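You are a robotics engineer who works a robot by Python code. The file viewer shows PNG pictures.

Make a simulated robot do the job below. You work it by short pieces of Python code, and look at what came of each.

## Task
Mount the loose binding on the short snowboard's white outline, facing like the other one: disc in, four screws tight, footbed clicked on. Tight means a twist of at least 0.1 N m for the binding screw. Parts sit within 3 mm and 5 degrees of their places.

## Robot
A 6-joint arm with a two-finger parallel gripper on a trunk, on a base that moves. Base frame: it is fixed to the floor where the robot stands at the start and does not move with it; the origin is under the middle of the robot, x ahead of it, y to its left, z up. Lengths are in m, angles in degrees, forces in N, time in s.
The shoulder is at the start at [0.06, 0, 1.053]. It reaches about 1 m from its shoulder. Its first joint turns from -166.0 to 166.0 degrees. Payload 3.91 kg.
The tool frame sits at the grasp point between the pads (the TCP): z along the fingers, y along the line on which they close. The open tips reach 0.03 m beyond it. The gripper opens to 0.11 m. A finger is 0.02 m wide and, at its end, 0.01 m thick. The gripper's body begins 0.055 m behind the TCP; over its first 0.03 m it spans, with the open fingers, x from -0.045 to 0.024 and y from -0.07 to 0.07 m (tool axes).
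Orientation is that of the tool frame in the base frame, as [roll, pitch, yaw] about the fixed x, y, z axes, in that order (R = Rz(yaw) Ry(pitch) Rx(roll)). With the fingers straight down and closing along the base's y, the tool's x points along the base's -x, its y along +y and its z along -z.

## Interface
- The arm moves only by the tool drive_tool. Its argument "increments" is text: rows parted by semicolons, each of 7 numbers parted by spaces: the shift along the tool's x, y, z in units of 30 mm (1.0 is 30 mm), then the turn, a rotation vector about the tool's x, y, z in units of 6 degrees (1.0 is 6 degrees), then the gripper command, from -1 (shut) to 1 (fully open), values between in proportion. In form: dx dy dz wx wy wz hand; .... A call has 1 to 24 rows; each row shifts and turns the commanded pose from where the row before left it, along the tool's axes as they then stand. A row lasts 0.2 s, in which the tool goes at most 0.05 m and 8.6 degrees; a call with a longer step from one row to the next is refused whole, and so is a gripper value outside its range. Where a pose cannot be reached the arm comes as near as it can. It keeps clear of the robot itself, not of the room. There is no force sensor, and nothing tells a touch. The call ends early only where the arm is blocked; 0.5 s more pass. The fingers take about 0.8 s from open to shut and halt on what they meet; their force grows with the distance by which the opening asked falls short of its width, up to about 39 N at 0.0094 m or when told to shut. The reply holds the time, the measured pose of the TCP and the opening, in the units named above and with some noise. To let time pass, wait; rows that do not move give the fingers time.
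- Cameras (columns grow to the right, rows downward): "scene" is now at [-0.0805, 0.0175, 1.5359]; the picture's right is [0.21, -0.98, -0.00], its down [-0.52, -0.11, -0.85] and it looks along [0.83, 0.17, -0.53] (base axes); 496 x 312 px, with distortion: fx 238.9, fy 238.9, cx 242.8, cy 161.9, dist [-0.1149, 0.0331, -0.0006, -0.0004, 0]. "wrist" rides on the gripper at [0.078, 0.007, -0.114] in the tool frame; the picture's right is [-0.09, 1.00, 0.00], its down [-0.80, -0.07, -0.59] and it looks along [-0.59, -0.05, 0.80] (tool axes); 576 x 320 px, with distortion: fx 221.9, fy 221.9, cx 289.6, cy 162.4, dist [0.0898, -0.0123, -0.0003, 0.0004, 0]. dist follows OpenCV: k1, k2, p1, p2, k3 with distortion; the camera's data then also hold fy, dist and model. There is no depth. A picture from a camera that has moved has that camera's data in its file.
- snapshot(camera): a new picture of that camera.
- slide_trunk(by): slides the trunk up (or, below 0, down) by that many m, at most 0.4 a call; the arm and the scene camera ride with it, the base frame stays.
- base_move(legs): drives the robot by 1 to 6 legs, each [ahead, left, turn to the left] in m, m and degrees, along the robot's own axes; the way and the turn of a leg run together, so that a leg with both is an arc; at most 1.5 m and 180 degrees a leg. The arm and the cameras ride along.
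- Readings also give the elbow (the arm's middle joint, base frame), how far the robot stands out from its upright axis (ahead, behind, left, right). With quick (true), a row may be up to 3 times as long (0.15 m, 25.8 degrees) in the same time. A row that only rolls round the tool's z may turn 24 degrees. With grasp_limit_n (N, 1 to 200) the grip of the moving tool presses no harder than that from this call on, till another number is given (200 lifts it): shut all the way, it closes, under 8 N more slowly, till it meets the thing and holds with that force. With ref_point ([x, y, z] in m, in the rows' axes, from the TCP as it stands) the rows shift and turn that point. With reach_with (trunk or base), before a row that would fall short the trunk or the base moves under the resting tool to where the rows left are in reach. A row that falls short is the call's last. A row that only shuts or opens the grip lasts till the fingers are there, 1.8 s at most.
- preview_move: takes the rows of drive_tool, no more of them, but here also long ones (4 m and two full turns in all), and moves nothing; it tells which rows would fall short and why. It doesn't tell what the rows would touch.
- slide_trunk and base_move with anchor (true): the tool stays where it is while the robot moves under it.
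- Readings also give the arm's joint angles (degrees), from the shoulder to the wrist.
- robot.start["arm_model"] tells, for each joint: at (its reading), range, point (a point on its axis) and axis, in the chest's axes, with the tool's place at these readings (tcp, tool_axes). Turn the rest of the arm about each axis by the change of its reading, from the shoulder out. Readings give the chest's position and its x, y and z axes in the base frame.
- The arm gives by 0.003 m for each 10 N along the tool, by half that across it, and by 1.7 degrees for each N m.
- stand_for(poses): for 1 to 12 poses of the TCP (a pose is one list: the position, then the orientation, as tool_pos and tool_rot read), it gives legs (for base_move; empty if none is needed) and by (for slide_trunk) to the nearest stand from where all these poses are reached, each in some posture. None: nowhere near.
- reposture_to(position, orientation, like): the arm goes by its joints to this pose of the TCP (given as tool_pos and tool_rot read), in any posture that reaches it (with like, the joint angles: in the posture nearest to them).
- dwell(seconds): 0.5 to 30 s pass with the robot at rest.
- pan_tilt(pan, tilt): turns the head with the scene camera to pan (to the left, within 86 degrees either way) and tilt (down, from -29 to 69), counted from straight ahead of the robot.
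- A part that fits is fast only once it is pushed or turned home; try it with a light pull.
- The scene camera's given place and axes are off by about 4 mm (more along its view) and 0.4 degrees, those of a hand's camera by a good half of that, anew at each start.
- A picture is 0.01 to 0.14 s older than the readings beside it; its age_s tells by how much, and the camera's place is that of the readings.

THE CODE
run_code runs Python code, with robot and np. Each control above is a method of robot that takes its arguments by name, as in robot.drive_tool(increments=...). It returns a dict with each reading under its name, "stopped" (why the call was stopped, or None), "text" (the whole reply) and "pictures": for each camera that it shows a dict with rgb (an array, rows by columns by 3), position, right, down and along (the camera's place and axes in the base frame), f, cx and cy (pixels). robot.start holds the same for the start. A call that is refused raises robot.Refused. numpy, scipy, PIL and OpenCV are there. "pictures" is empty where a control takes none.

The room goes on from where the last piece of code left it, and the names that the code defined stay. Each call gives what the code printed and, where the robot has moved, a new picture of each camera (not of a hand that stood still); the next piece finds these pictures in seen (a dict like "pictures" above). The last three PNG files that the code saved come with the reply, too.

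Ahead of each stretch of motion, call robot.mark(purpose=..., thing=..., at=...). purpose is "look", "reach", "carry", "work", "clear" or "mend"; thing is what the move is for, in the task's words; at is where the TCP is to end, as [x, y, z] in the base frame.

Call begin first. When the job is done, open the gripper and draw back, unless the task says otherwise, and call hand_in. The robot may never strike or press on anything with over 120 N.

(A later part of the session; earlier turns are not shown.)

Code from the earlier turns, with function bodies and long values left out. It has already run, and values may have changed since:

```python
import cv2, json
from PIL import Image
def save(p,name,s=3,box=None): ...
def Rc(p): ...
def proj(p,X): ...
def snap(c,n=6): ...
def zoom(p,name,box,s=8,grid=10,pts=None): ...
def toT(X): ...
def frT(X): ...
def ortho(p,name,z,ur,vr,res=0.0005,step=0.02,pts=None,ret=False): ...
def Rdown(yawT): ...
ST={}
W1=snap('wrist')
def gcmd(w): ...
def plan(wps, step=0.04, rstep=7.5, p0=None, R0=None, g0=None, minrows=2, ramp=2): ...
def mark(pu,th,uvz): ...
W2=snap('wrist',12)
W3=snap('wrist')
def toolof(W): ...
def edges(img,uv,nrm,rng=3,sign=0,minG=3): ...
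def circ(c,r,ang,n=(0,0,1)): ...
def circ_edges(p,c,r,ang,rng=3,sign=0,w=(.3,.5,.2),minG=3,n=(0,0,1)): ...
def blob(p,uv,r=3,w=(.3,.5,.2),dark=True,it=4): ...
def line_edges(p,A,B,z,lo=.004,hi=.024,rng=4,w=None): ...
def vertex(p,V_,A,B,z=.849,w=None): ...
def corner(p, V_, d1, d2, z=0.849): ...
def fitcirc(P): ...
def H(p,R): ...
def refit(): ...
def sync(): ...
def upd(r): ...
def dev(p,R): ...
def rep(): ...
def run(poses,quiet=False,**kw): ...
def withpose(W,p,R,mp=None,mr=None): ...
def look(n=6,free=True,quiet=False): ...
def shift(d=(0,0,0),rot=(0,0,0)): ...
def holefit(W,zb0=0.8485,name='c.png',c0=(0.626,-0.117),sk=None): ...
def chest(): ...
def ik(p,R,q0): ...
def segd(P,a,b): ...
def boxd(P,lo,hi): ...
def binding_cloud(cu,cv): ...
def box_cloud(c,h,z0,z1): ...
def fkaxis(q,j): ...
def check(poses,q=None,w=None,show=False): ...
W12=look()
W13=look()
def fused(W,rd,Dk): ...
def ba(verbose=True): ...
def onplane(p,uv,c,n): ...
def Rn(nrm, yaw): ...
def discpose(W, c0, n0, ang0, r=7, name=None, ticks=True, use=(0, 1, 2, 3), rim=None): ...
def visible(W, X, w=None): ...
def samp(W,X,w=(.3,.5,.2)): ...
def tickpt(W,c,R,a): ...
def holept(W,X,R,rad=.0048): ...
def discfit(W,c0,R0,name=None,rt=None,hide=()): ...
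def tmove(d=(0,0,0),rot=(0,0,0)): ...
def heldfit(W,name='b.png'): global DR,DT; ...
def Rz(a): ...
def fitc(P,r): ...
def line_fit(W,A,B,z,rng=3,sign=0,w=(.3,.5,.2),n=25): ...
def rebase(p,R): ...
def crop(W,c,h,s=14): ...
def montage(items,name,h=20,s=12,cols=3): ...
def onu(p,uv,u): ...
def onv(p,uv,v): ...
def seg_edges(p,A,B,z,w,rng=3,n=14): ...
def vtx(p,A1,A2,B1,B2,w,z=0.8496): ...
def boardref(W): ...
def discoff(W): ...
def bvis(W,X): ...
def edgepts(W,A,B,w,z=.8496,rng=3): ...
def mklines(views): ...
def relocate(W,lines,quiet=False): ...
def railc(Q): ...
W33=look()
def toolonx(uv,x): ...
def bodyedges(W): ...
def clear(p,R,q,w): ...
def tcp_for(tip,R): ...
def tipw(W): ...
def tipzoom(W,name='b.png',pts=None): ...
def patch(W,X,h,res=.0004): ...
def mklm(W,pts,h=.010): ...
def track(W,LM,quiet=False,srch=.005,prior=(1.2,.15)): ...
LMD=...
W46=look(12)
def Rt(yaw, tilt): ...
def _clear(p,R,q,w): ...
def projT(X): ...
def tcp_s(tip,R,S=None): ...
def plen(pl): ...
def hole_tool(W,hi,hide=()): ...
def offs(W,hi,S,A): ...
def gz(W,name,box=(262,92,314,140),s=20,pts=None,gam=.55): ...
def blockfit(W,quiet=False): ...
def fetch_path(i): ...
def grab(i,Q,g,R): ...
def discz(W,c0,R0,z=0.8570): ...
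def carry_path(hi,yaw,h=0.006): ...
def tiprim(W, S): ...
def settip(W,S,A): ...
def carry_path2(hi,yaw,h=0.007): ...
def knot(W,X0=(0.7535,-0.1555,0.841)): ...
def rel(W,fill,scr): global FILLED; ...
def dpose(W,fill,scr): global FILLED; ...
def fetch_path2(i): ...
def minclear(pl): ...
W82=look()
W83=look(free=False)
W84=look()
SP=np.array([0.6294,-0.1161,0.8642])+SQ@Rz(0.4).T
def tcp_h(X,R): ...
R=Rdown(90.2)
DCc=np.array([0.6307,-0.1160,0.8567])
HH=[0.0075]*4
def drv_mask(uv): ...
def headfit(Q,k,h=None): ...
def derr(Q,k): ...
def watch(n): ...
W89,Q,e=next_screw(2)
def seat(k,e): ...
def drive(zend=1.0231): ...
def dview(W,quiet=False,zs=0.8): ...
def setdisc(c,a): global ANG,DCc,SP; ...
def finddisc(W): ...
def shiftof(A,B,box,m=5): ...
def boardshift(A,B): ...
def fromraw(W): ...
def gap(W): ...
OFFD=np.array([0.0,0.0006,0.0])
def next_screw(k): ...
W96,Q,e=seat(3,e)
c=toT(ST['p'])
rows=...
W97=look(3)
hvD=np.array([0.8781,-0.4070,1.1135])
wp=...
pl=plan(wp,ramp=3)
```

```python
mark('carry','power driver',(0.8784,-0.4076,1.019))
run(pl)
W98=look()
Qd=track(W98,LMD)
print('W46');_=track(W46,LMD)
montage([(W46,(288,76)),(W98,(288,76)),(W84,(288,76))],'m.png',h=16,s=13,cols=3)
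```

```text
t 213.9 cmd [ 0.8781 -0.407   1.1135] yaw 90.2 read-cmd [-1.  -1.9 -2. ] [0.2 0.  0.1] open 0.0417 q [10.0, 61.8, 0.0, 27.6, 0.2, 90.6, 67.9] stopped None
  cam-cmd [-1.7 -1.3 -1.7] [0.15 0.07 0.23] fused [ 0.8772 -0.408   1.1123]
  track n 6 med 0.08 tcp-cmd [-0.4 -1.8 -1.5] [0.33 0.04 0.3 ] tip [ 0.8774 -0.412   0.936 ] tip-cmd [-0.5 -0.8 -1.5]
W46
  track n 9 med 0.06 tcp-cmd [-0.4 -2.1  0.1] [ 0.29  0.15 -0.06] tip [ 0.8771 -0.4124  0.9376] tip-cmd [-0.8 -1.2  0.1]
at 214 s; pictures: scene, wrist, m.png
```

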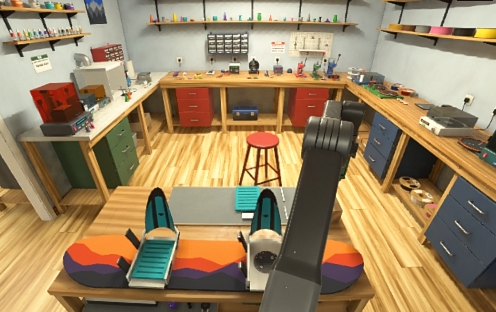

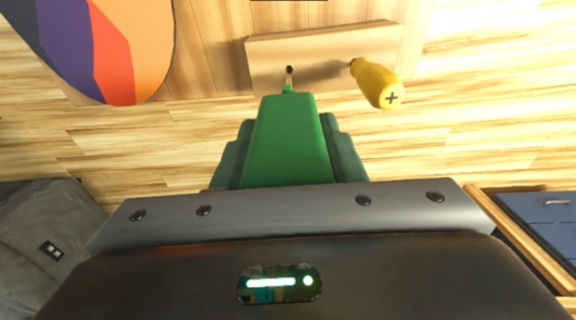

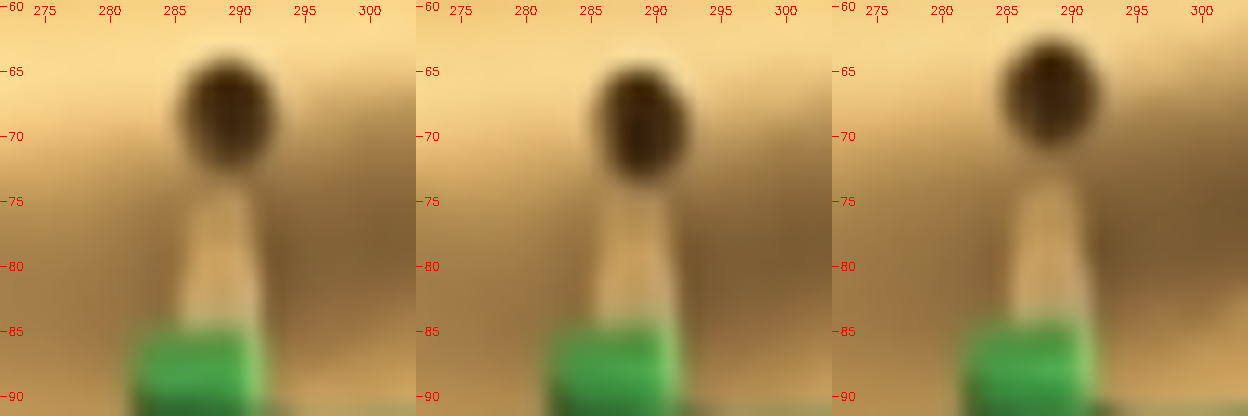

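```python
run(plan([((0.8784,-0.4076,1.0195),R,None)],step=0.02,ramp=3))
W99=look(3,free=False)
dz=toT(W99['tp']-ST['p'])[2]
if abs(dz)<0.004:
    mark('clear','power driver',(0.878,-0.4076,1.115))
    run([(ST['p'].copy(),ST['R'].copy(),gcmd(0.062))])
    ST['drv']=False
    W100=look(3)
Image.fromarray(np.vstack([np.hstack([W83['rgb'],W99['rgb']]),np.hstack([W82['rgb'],W100['rgb']])])).save('o.png')
```

```text
t 215.5 cmd [ 0.8784 -0.4076  1.0195] yaw 90.2 read-cmd [-0.1 -2.1 -1.5] [0.1 0.1 0.1] open 0.0417 q [9.9, 65.8, 0.0, 34.6, 0.1, 79.7, 67.9] stopped None
  cam-cmd [ 0.2 -1.8 -1.1] [0.1  0.14 0.28] fused [ 0.8784 -0.4095  1.0182]
t 216.4 cmd [ 0.8784 -0.4076  1.0195] yaw 90.2 read-cmd [ 0.1 -1.8 -1.3] [0.2 0.1 0.1] open 0.0617 q [9.9, 65.9, 0.0, 34.4, 0.1, 79.8, 67.9] stopped None
  cam-cmd [ 0.4 -1.5 -0.8] [0.13 0.18 0.29] fused [ 0.8785 -0.4087  1.0188]
at 216 s; pictures: scene, wrist, o.png
```

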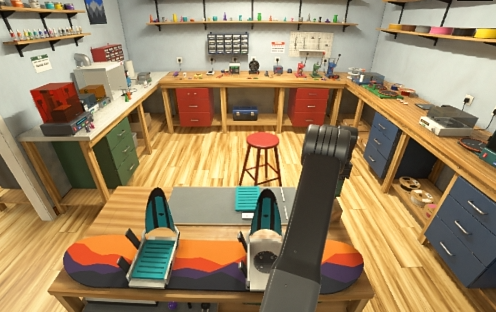

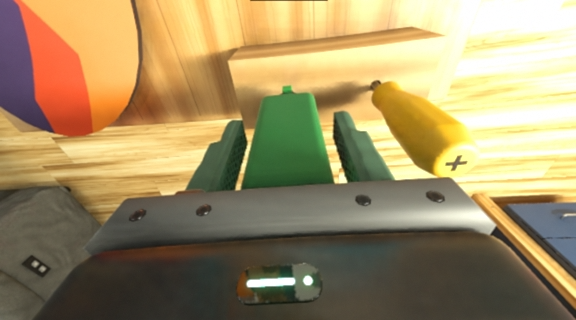

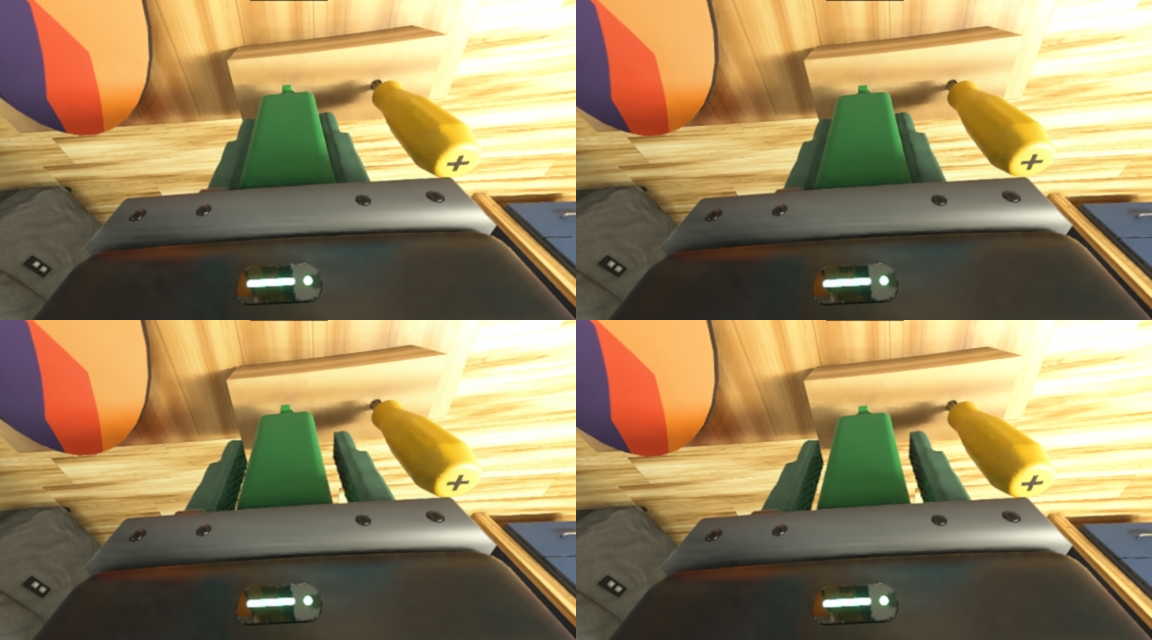

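```python
S3_=snap('scene',10)
zoom(S3_,'s.png',(220,178,300,225),14,10)
FB=np.array([[.887,-.112,.863],[.887,.001,.863],[1.045,.001,.863],[1.045,-.112,.863]])
cands=[]
for k in sorted([k for k in globals() if k.startswith('W') and k[1:].isdigit()],key=lambda s:int(s[1:])):
    W=globals()[k]
    if isinstance(W,dict) and 'tp' in W:
        q=proj(W,frT(FB));ok=(q[:,0]>0)&(q[:,0]<576)&(q[:,1]>0)&(q[:,1]<185)
        if ok.any(): print(k,ok.astype(int),toT(W['position']).round(2),end=' | ')
ims=[]
for k in ['W75','W77','W70','W89','W90','W33']:
    im=ortho(globals()[k],None,0.863,(0.86,1.07),(-0.15,0.04),0.0005,0.04).copy();cv2.putText(im,k,(300,400),0,.6,(255,0,0),2);ims.append(im)
Image.fromarray(np.vstack([np.hstack(ims[:3]),np.hstack(ims[3:])])).save('o.png')
```

```text
W4 [1 0 0 0] [0.84 0.04 1.06] | W13 [1 0 0 1] [ 0.96 -0.29  1.11] | W24 [1 0 0 0] [ 0.58 -0.19  1.14] | W33 [1 0 0 0] [ 0.74 -0.41  1.27] | W38 [1 0 0 1] [ 0.86 -0.08  1.2 ] | W39 [1 0 0 1] [ 0.86 -0.07  1.16] | W40 [1 0 0 1] [ 0.86 -0.08  1.15] | W41 [1 0 0 1] [ 0.86 -0.07  1.15] | W42 [1 0 0 1] [ 0.86 -0.07  1.15] | W43 [1 0 0 1] [ 0.86 -0.08  1.18] | W44 [1 0 0 1] [ 0.86 -0.07  1.15] | W45 [1 0 0 1] [ 0.86 -0.07  1.18] | W50 [1 0 0 0] [ 0.94 -0.14  1.03] | W51 [1 0 0 0] [ 0.94 -0.14  0.99] | W52 [1 0 0 0] [ 0.94 -0.14  0.99] | W53 [1 0 0 0] [ 0.94 -0.14  1.03] | W59 [0 1 0 0] [ 0.61 -0.05  1.02] | W60 [1 1 0 0] [ 0.94 -0.1   1.01] | W61 [1 1 0 0] [ 0.94 -0.1   0.99] | W62 [1 0 0 0] [ 0.94 -0.1   1.02] | W64 [0 0 1 0] [ 0.64 -0.01  1.  ] | W65 [0 0 1 0] [ 0.64 -0.01  1.  ] | W66 [0 0 1 0] [ 0.64 -0.01  1.  ] | W68 [1 1 0 1] [ 0.94 -0.05  1.01] | W69 [1 1 0 0] [ 0.94 -0.05  0.99] | W70 [1 1 0 0] [ 0.94 -0.05  1.02] | W71 [0 0 0 1] [ 0.66 -0.05  1.01] | W72 [0 0 0 1] [ 0.66 -0.05  1.  ] | W73 [0 0 0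 1] [ 0.66 -0.05  0.99] | W75 [1 1 0 0] [ 0.93 -0.01  1.01] | W76 [1 1 0 0] [ 0.93 -0.01  1.  ] | W77 [1 1 0 0] [ 0.93 -0.01  1.02] | W81 [0 0 1 0] [ 0.62 -0.04  1.06] | W85 [1 0 0 0] [ 0.62 -0.06  1.16] | W86 [1 0 0 0] [ 0.62 -0.06  1.15] | W87 [1 0 0 0] [ 0.62 -0.06  1.15] | W88 [1 0 0 0] [ 0.62 -0.06  1.15] | W89 [1 0 0 0] [ 0.66 -0.02  1.15] | W90 [1 0 0 0] [ 0.65 -0.02  1.15] | W91 [1 0 0 0] [ 0.66 -0.06  1.15] | W92 [1 0 0 0] [ 0.65 -0.06  1.15] | W93 [1 0 0 0] [ 0.65 -0.06  1.15] | W94 [1 0 0 0] [ 0.65 -0.06  1.16] | W95 [1 0 0 0] [ 0.61 -0.02  1.15] | W96 [1 0 0 0] [ 0.61 -0.02  1.15] | W97 [1 0 0 0] [ 0.61 -0.02  1.16] |
at 216 s; pictures: s.png, o.png
```

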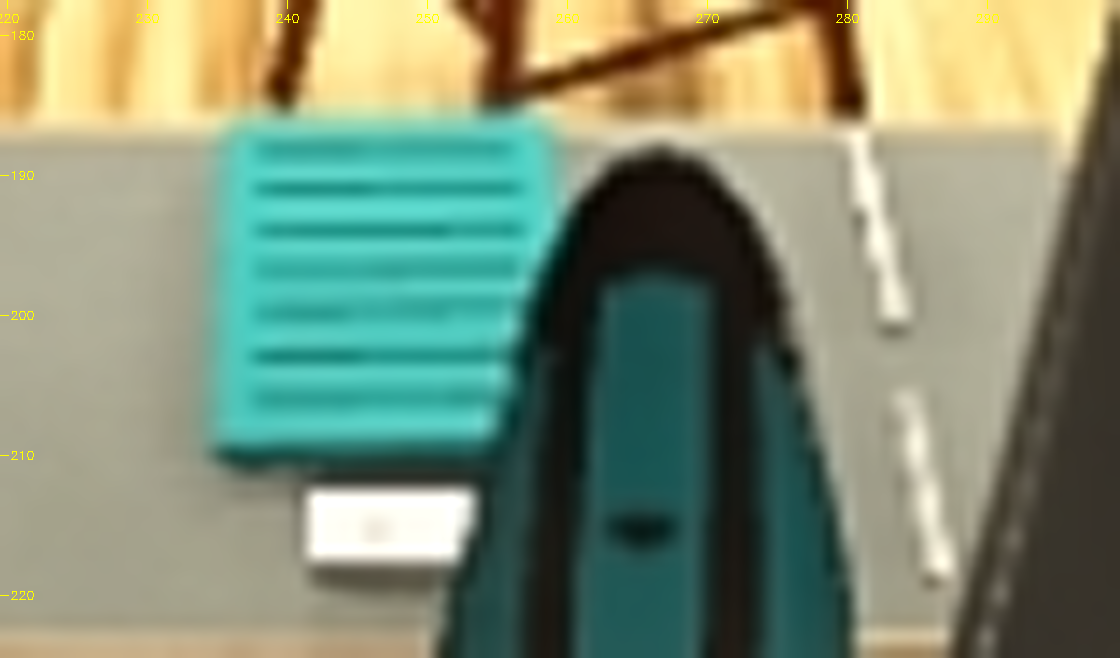

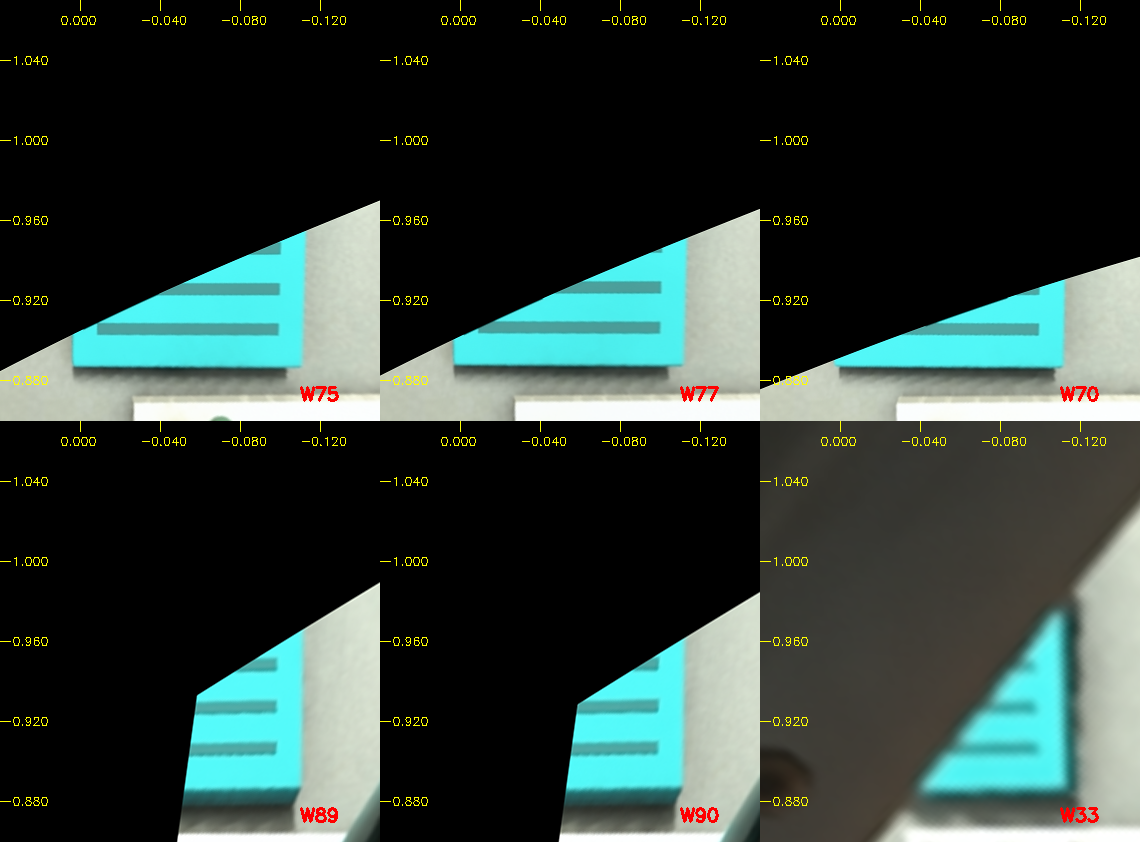

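```python
def teal(W):
    a=W['rgb'].astype(float);return a
res=[]
for k in ['W50','W53','W60','W61','W62','W68','W69','W70','W75','W76','W77','W38','W39','W41','W43','W45','W89','W90','W13']:
    W=globals()[k]
    if int(k[1:]) in range(50,78): W=blockfit(W,True)
    out=[k,toT(W['position']).round(3)]
    for nm,A,B in [('near',(.8865,-.005),(.8865,-.105)),('right',(.892,-.111),(1.04,-.112)),('left',(.889,.003),(.92,.003))]:
        X=np.c_[np.linspace(A,B,40),np.full(40,.863)];q=proj(W,frT(X));ok=(q[:,0]>6)&(q[:,0]<570)&(q[:,1]>5)&(q[:,1]<180)&(((frT(X)-W['position'])@np.array(W['along']))>0.05)
        if k=='W13': ok&=visible(W,X)
        if ok.sum()<6: continue
        X=X[ok];c_,a_,r_=line_fit(W,X[0,:2],X[-1,:2],.863,rng=3,w=(-.5,.5,.5) if nm!='near' or W['position'][0]>0.9 else (0,.5,.5));out+=[nm,c_.round(4),float(a_),float(r_)]
    print(*out)
ims=[]
for k in ['W38','W41','W13','W14','W4','W89']:
    im=ortho(globals()[k],None,0.863,(0.86,1.07),(-0.15,0.04),0.0005,0.04).copy();cv2.putText(im,k,(300,400),0,.6,(255,0,0),2);ims.append(im)
Image.fromarray(np.vstack([np.hstack(ims[:3]),np.hstack(ims[3:])])).save('o.png')
```

```text
W50 [ 0.944 -0.136  1.031] near [ 0.8875 -0.0631] -90.31 0.06 right [ 0.9514 -0.1108] -0.31 0.51
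W53 [ 0.943 -0.136  1.033] near [ 0.8876 -0.0696] -90.26 0.05
W60 [ 0.942 -0.097  1.013] near [ 0.8876 -0.0554] -90.33 0.06 right [ 0.9053 -0.1106] -0.15 0.05
W61 [ 0.94  -0.097  0.995] near [ 0.8876 -0.0554] -90.38 0.06 right [ 0.9053 -0.1107] -0.4 0.04
W62 [ 0.94  -0.097  1.018] near [ 0.8876 -0.0554] -90.35 0.04 right [ 0.9034 -0.1105] -0.59 0.05
W68 [ 0.938 -0.055  1.013] near [ 0.8875 -0.0551] -90.26 0.05 right [ 0.911  -0.1106] -0.89 0.04
W69 [ 0.936 -0.053  0.994] near [ 0.8877 -0.0552] -90.31 0.08 right [ 0.911  -0.1106] -1.05 0.03
W70 [ 0.937 -0.053  1.018] near [ 0.8874 -0.0551] -90.19 0.06 right [ 0.9091 -0.1105] -1.12 0.03
W75 [ 0.935 -0.009  1.012] near [ 0.8875 -0.055 ] -90.18 0.12 right [ 0.9224 -0.111 ] -1.66 0.03 left [0.895  0.0044] 1.07 0.12
W76 [ 0.933 -0.009  0.995] near [ 0.8875 -0.0549] -90.24 0.12 right [ 0.9224 -0.1113] -2.04 0.03 left [0.8958 0.0043] 0.21 0.07
W77 [ 0.932 -0.009  1.019] near [ 0.8875 -0.055 ] -90.13 0.12 right [ 0.9186 -0.1109] -1.61 0.04 left [0.8934 0.0044] 2.11 0.08
W38 [ 0.86  -0.077  1.197] right [ 0.9655 -0.1101] 0.02 0.07
W39 [ 0.86  -0.075  1.158] near [ 0.8868 -0.0973] -91.28 0.05 right [ 0.9655 -0.1101] -0.13 0.09
W41 [ 0.861 -0.074  1.15 ] near [ 0.887  -0.0974] -88.53 0.09 right [ 0.9654 -0.11  ] -0.07 0.1
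W43 [ 0.86  -0.075  1.177] near [ 0.8862 -0.0986] -91.38 0.04 right [ 0.9656 -0.1105] -0.04 0.09
W45 [ 0.86  -0.075  1.181] near [ 0.8871 -0.0986] -90.65 0.03 right [ 0.9655 -0.1102] -0.03 0.08
W89 [ 0.657 -0.018  1.152] near [ 0.8863 -0.0805] -88.78 0.14 right [ 0.9258 -0.1107] -0.59 0.09
W90 [ 0.655 -0.018  1.149] near [ 0.8865 -0.0819] -88.71 0.13 right [ 0.9225 -0.1114] -0.77 0.06
W13 [ 0.958 -0.289  1.109] near [ 0.8888 -0.0901] -90.75 0.07 right [ 0.9661 -0.1134] 2.08 0.23
at 216 s; pictures: o.png
```

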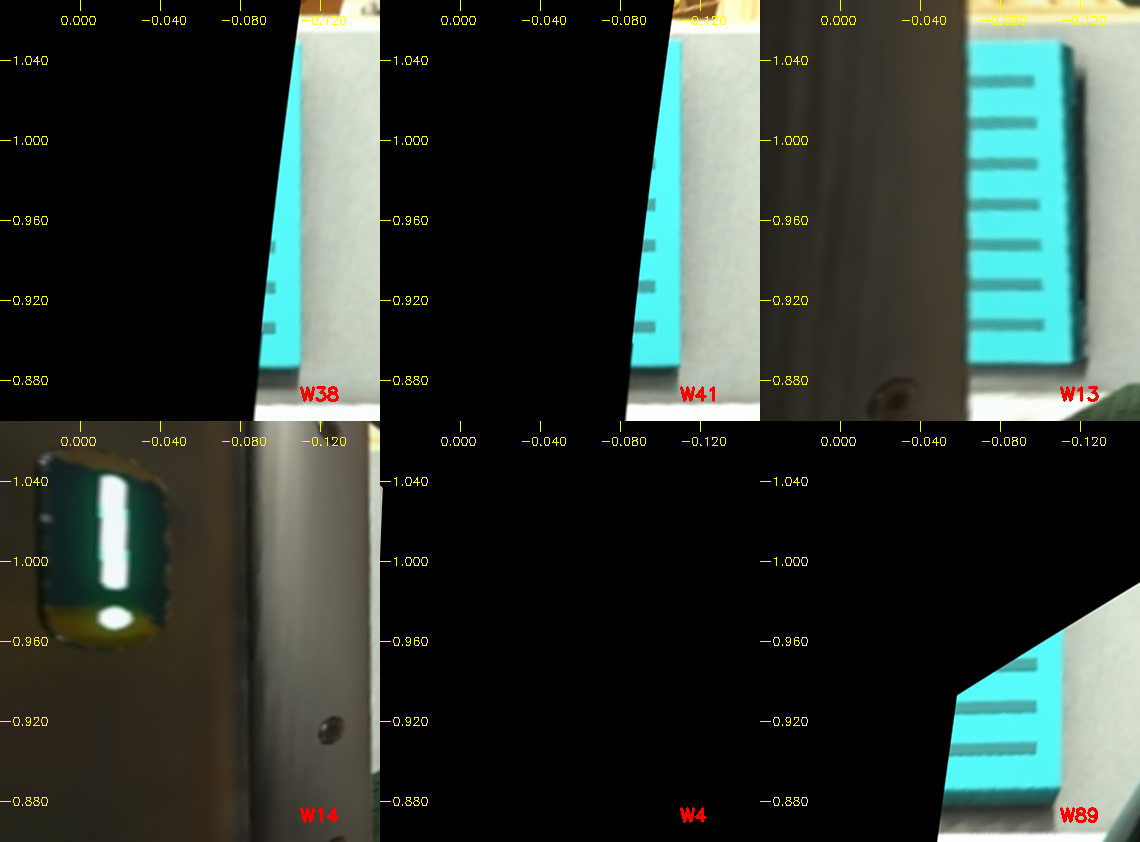

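```python
q=proj(W13,frT(FB));print(q)
x0,y0=int(q[:,0].min())-15,int(q[[0,3],1].min())-25
gz(W13,'z1.png',(max(x0,0),max(y0,0),min(int(q[[0,3],0].max())+20,576),200),7,None,.6)
q=proj(W89,frT(FB));print(q)
gz(W89,'z2.png',(470,0,576,80),11,None,.6)
q=proj(W33,frT(FB));print(q)
gz(W33,'z3.png',(260,130,360,200),11,None,.6)
```

```text
[[355.2024 155.3876]
 [349.6613 212.2813]
 [254.0375 217.634 ]
 [239.0136 163.7516]]
[[ 493.5148   65.5906]
 [ 563.8716  -82.1134]
 [ 777.6569 -108.4955]
 [ 662.7245   45.7243]]
[[328.0193 165.7249]
 [355.2405 191.4452]
 [307.6234 218.9106]
 [279.6919 198.3271]]
at 216 s; pictures: z1.png, z2.png, z3.png
```

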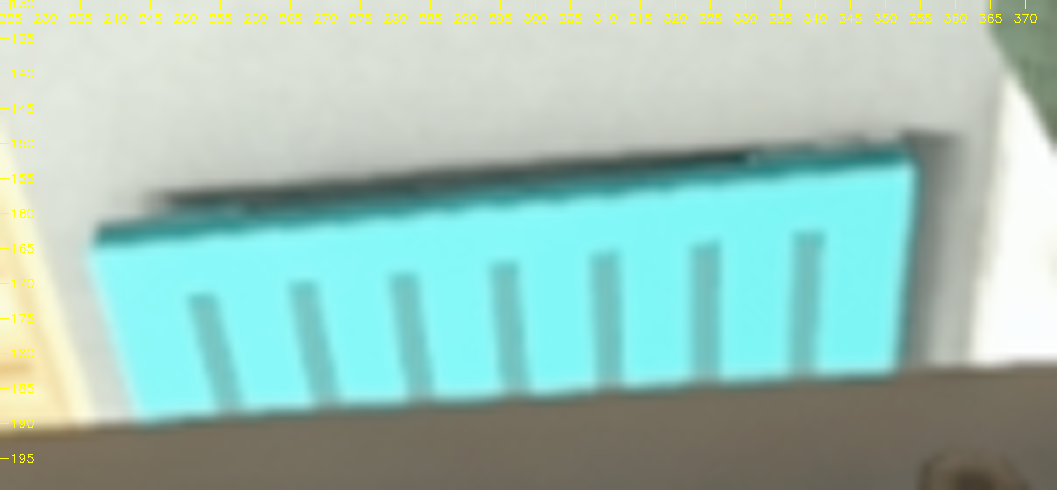

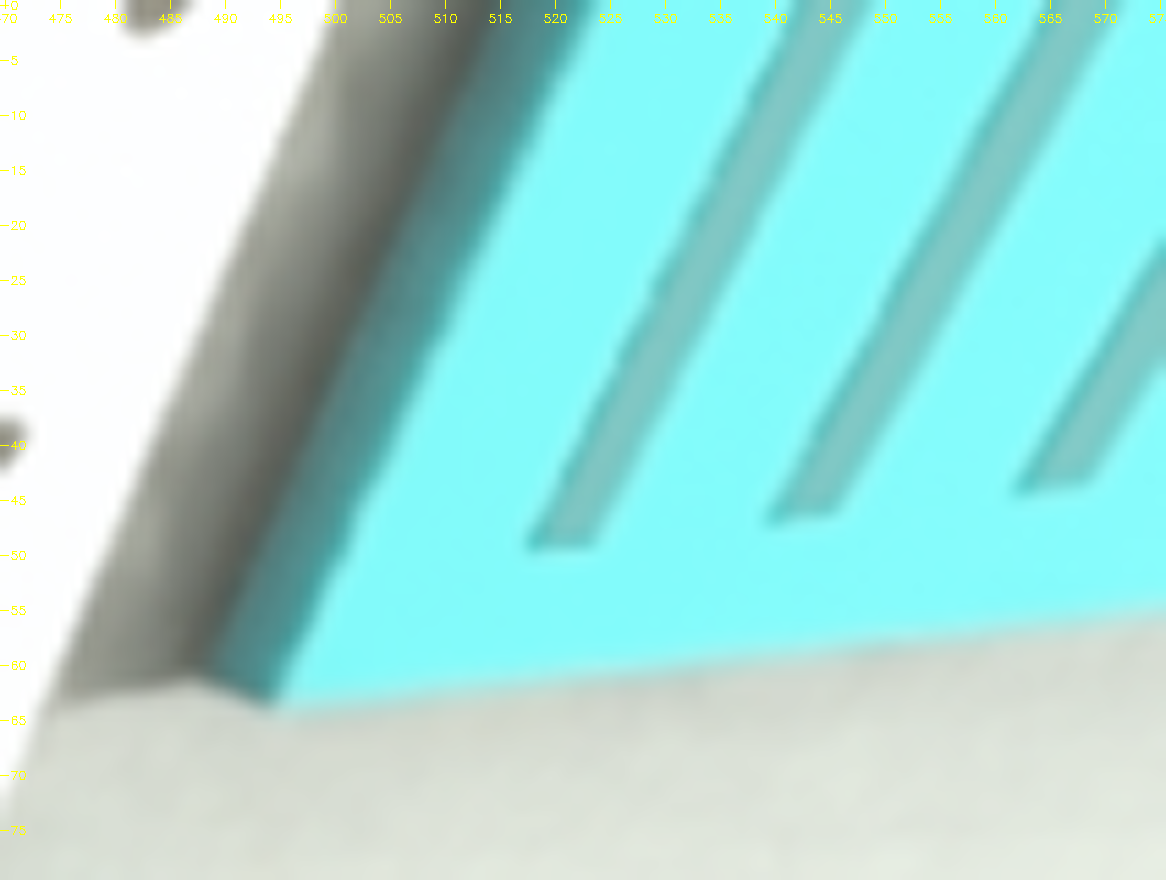

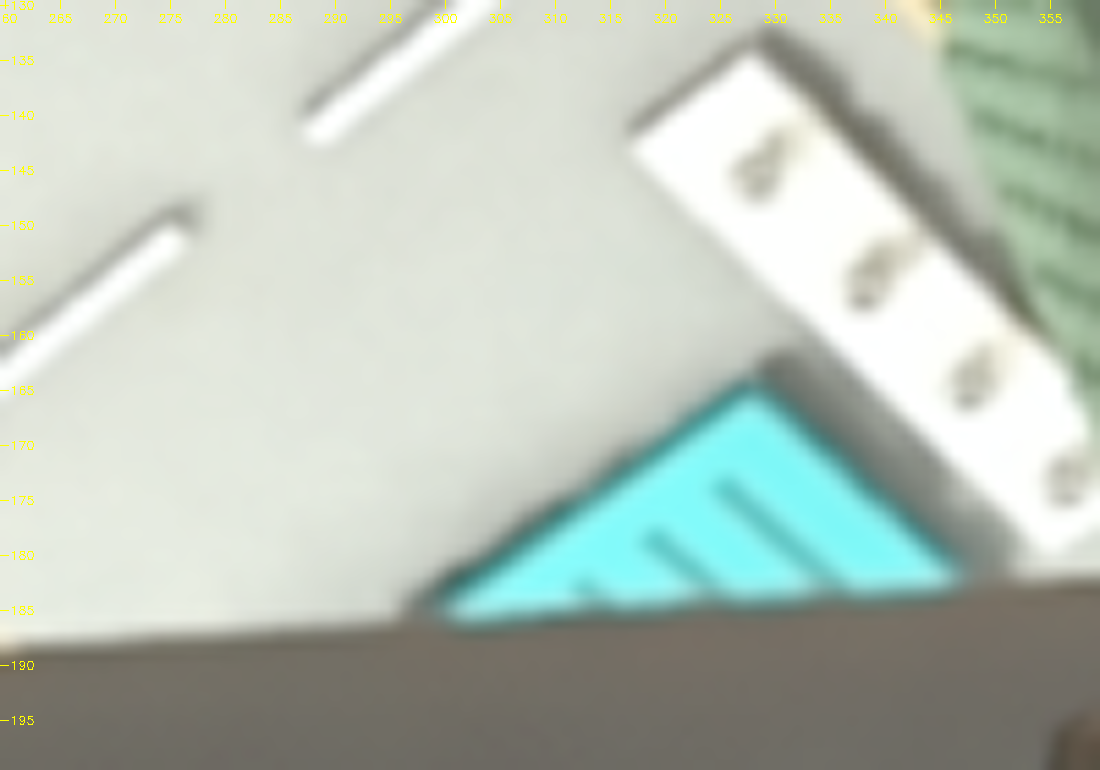

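```python
FB=np.array([[.8875,-.1106,.862],[.8875,.0044,.862],[1.046,.0044,.869],[1.046,-.1106,.869]])
names=[k for k in globals() if isinstance(globals()[k],dict) and 'rgb' in globals()[k] and 'tp' not in globals()[k]]
for k in names:
    W=globals()[k]
    try:
        q=proj(W,frT(FB));print(k,W['rgb'].shape,toT(W['position']).round(2),q.round().tolist())
    except Exception as e: print(k,e)
print(robot.start['pictures'].keys())
```

```text
S0 (312, 496, 3) [-0.08  0.03  1.54] [[272.0, 173.0], [249.0, 173.0], [248.0, 156.0], [269.0, 156.0]]
W0 (320, 576, 3) [ 0.28 -0.33  1.26] [[430.0, 227.0], [479.0, 220.0], [473.0, 255.0], [429.0, 260.0]]
S1 (312, 496, 3) [ 0.1  -0.03  1.6 ] [[260.0, 208.0], [234.0, 208.0], [235.0, 185.0], [258.0, 185.0]]
W1 (320, 576, 3) [ 0.46 -0.4   1.26] [[468.0, 174.0], [534.0, 162.0], [516.0, 214.0], [461.0, 221.0]]
S2 (312, 496, 3) [ 0.1  -0.04  1.54] [[260.0, 197.0], [234.0, 197.0], [235.0, 174.0], [259.0, 174.0]]
W2 (320, 576, 3) [ 0.69 -0.21  1.2 ] [[328.0, 143.0], [390.0, 152.0], [360.0, 213.0], [309.0, 206.0]]
S3 (312, 496, 3) [ 0.1  -0.03  1.54] [[261.0, 197.0], [234.0, 197.0], [235.0, 174.0], [259.0, 174.0]]
W3 (320, 576, 3) [0.84 0.04 1.13] [[175.0, -373.0], [231.0, -58.0], [36.0, -46.0], [-93.0, -300.0]]
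Wt (320, 576, 3) [ 0.08 -0.01 -0.11] [[294.0, 1109.0], [235.0, 784.0], [-1499.0, 18853.0], [17.0, 23954.0]]
Wt0 (320, 576, 3) [ 0.08 -0.01 -0.11] [[296.0, 1065.0], [239.0, 754.0], [-1405.0, 18371.0], [85.0, 23218.0]]
S4 (312, 496, 3) [ 0.1  -0.03  1.54] [[261.0, 197.0], [234.0, 197.0], [235.0, 174.0], [259.0, 174.0]]
S6 (312, 496, 3) [ 0.1  -0.03  1.54] [[261.0, 197.0], [234.0, 197.0], [235.0, 174.0], [259.0, 174.0]]
S7 (312, 496, 3) [ 0.1  -0.03  1.54] [[261.0, 197.0], [234.0, 197.0], [235.0, 174.0], [259.0, 174.0]]
S12 (312, 496, 3) [ 0.1  -0.03  1.54] [[261.0, 197.0], [234.0, 197.0], [235.0, 174.0], [259.0, 174.0]]
S13 (312, 496, 3) [ 0.1  -0.04  1.54] [[260.0, 197.0], [234.0, 197.0], [235.0, 174.0], [259.0, 174.0]]
S33 (312, 496, 3) [ 0.1  -0.04  1.6 ] [[260.0, 208.0], [234.0, 208.0], [235.0, 185.0], [258.0, 185.0]]
S35 (312, 496, 3) [ 0.1  -0.04  1.6 ] [[260.0, 208.0], [234.0, 208.0], [235.0, 185.0], [258.0, 185.0]]
S37 (312, 496, 3) [ 0.1  -0.04  1.6 ] [[260.0, 208.0], [234.0, 208.0], [235.0, 185.0], [258.0, 185.0]]
S2_ (312, 496, 3) [ 0.1  -0.03  1.6 ] [[260.0, 208.0], [234.0, 208.0], [235.0, 185.0], [258.0, 185.0]]
S3_ (312, 496, 3) [ 0.1  -0.04  1.6 ] [[260.0, 208.0], [234.0, 208.0], [235.0, 185.0], [258.0, 185.0]]
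dict_keys(['scene', 'wrist'])
at 216 s; pictures: none, as the robot has not moved
```

```python
gz(W2,'z1.png',(295,120,415,200),10,None,.7)
gz(W1,'z2.png',(440,140,560,205),10,None,.7)
gz(S3_,'z3.png',(115,180,190,295),9,None,.8)
```

```text
at 216 s; pictures: z1.png, z2.png, z3.png
```

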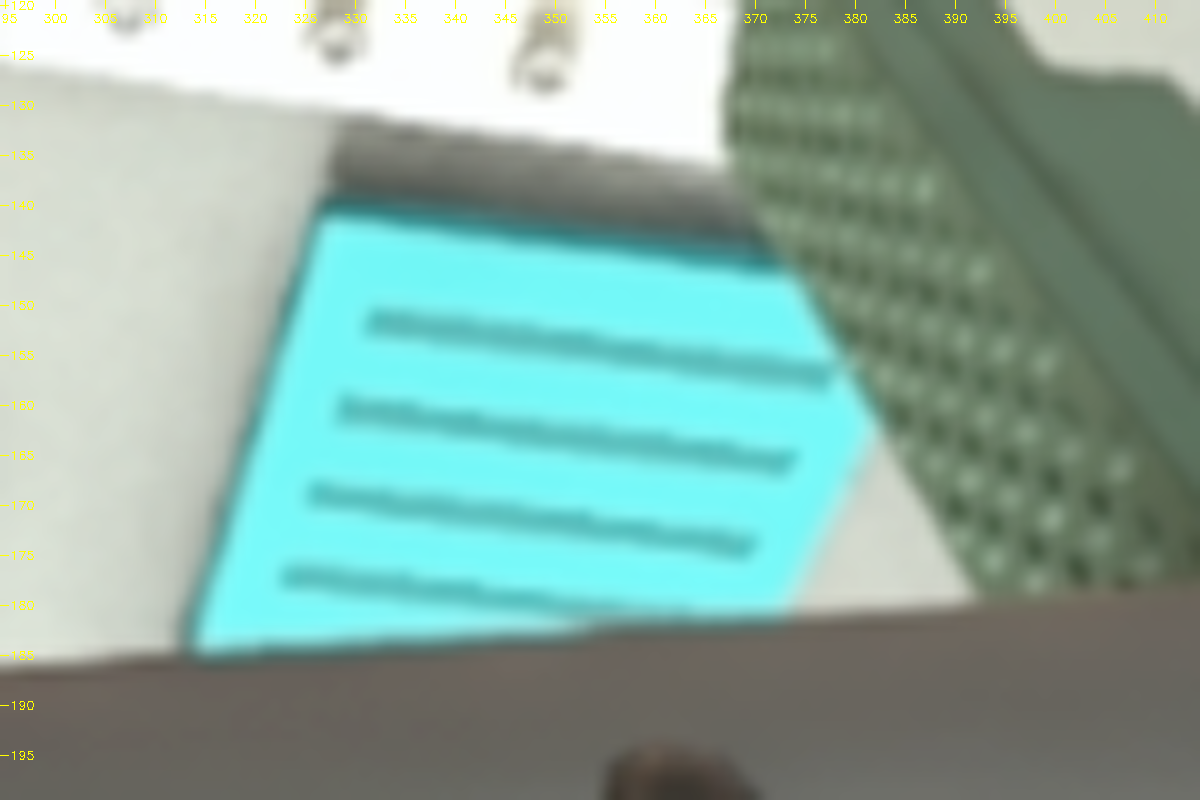

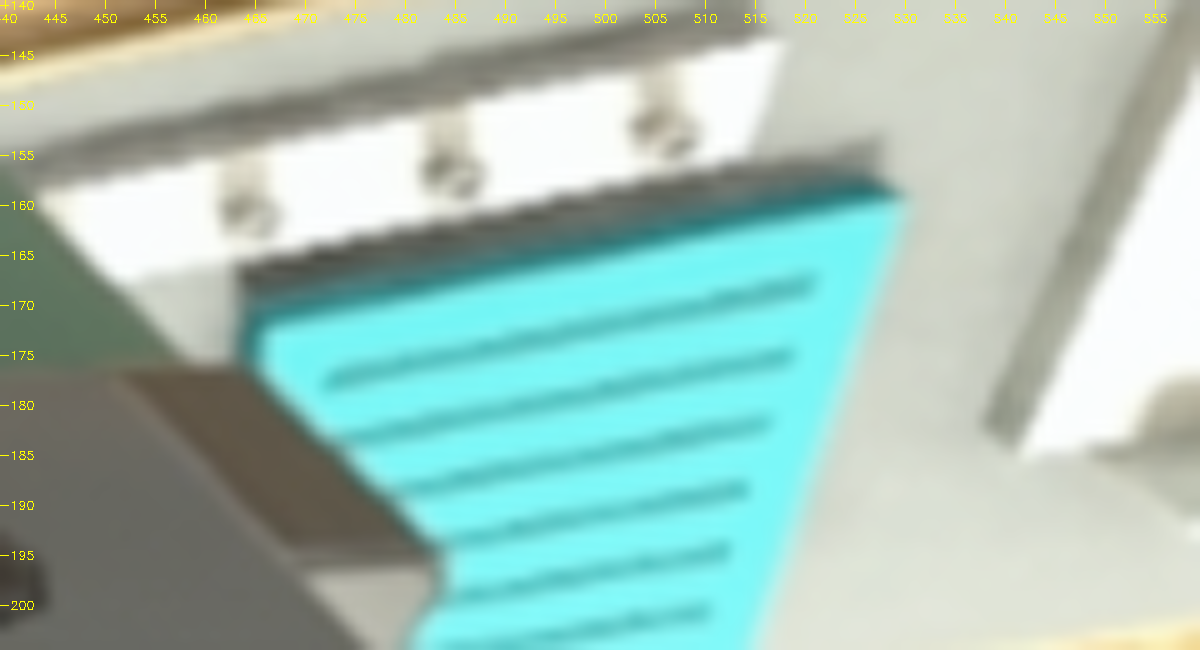

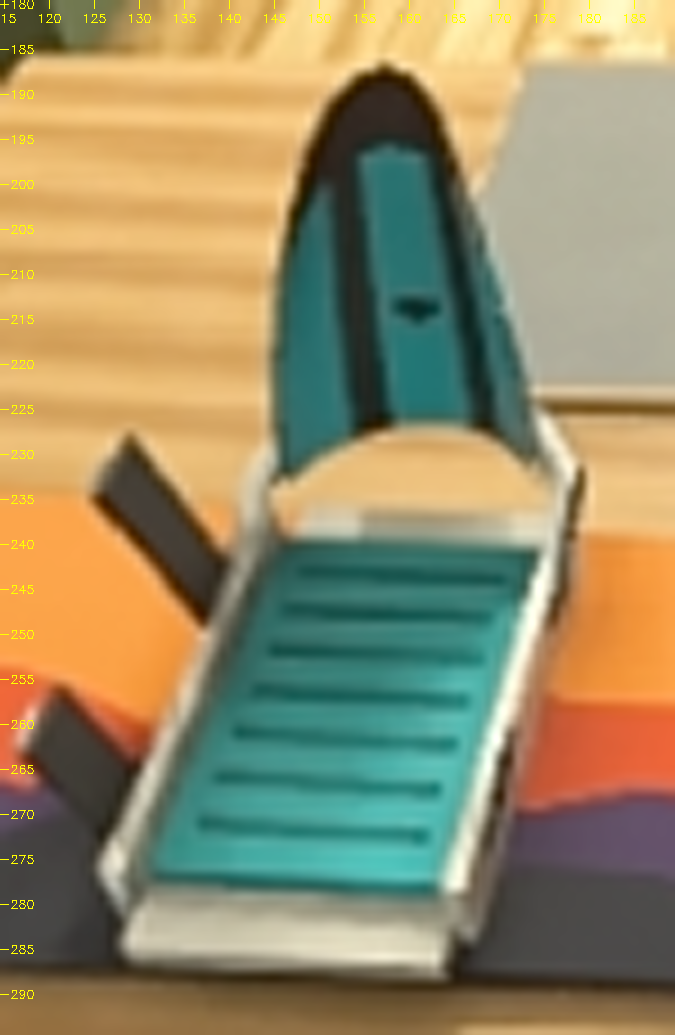

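```python
FO=np.array([[.545,.225,.868],[.545,.34,.868],[.705,.34,.868],[.705,.225,.868]])
for k in sorted([k for k in globals() if k.startswith('W') and k[1:].isdigit()],key=lambda s:int(s[1:])):
    W=globals()[k]
    if isinstance(W,dict) and 'position' in W:
        q=proj(W,frT(FO));c_=(frT(FO)-W['position'])@Rc(W);ok=(q[:,0]>0)&(q[:,0]<576)&(q[:,1]>0)&(q[:,1]<200)&(c_[:,2]>0)&((c_[:,0]**2+c_[:,1]**2)/c_[:,2]**2<3)
        if ok.any(): print(k,ok.astype(int),toT(W['position']).round(2),q.round().tolist())
```

```text
W3 [1 0 0 1] [0.84 0.04 1.13] [[530.0, 138.0], [490.0, 201.0], [385.0, 205.0], [398.0, 149.0]]
W4 [0 0 0 1] [0.84 0.04 1.06] [[608.0, 171.0], [541.0, 240.0], [408.0, 243.0], [430.0, 181.0]]
W6 [0 0 0 1] [0.84 0.04 1.05] [[617.0, 181.0], [547.0, 250.0], [409.0, 252.0], [433.0, 190.0]]
W12 [1 0 1 1] [ 0.55 -0.08  1.2 ] [[553.0, 12.0], [653.0, 21.0], [538.0, 140.0], [466.0, 133.0]]
W28 [0 0 0 1] [ 0.53 -0.05  1.11] [[655.0, -42.0], [817.0, -56.0], [647.0, 133.0], [528.0, 141.0]]
W32 [0 0 0 1] [ 0.53 -0.05  1.11] [[655.0, -41.0], [816.0, -55.0], [647.0, 133.0], [529.0, 141.0]]
W33 [1 1 0 0] [ 0.74 -0.41  1.27] [[553.0, 172.0], [564.0, 199.0], [485.0, 227.0], [469.0, 205.0]]
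at 216 s; pictures: none, as the robot has not moved
```

```python
gz(W3,'z1.png',(350,110,560,200),6,None,.8)
gz(W12,'z2.png',(430,0,576,170),6,None,.8)
gz(W33,'z3.png',(460,140,576,200),10,None,.8)
```

```text
at 216 s; pictures: z1.png, z2.png, z3.png
```

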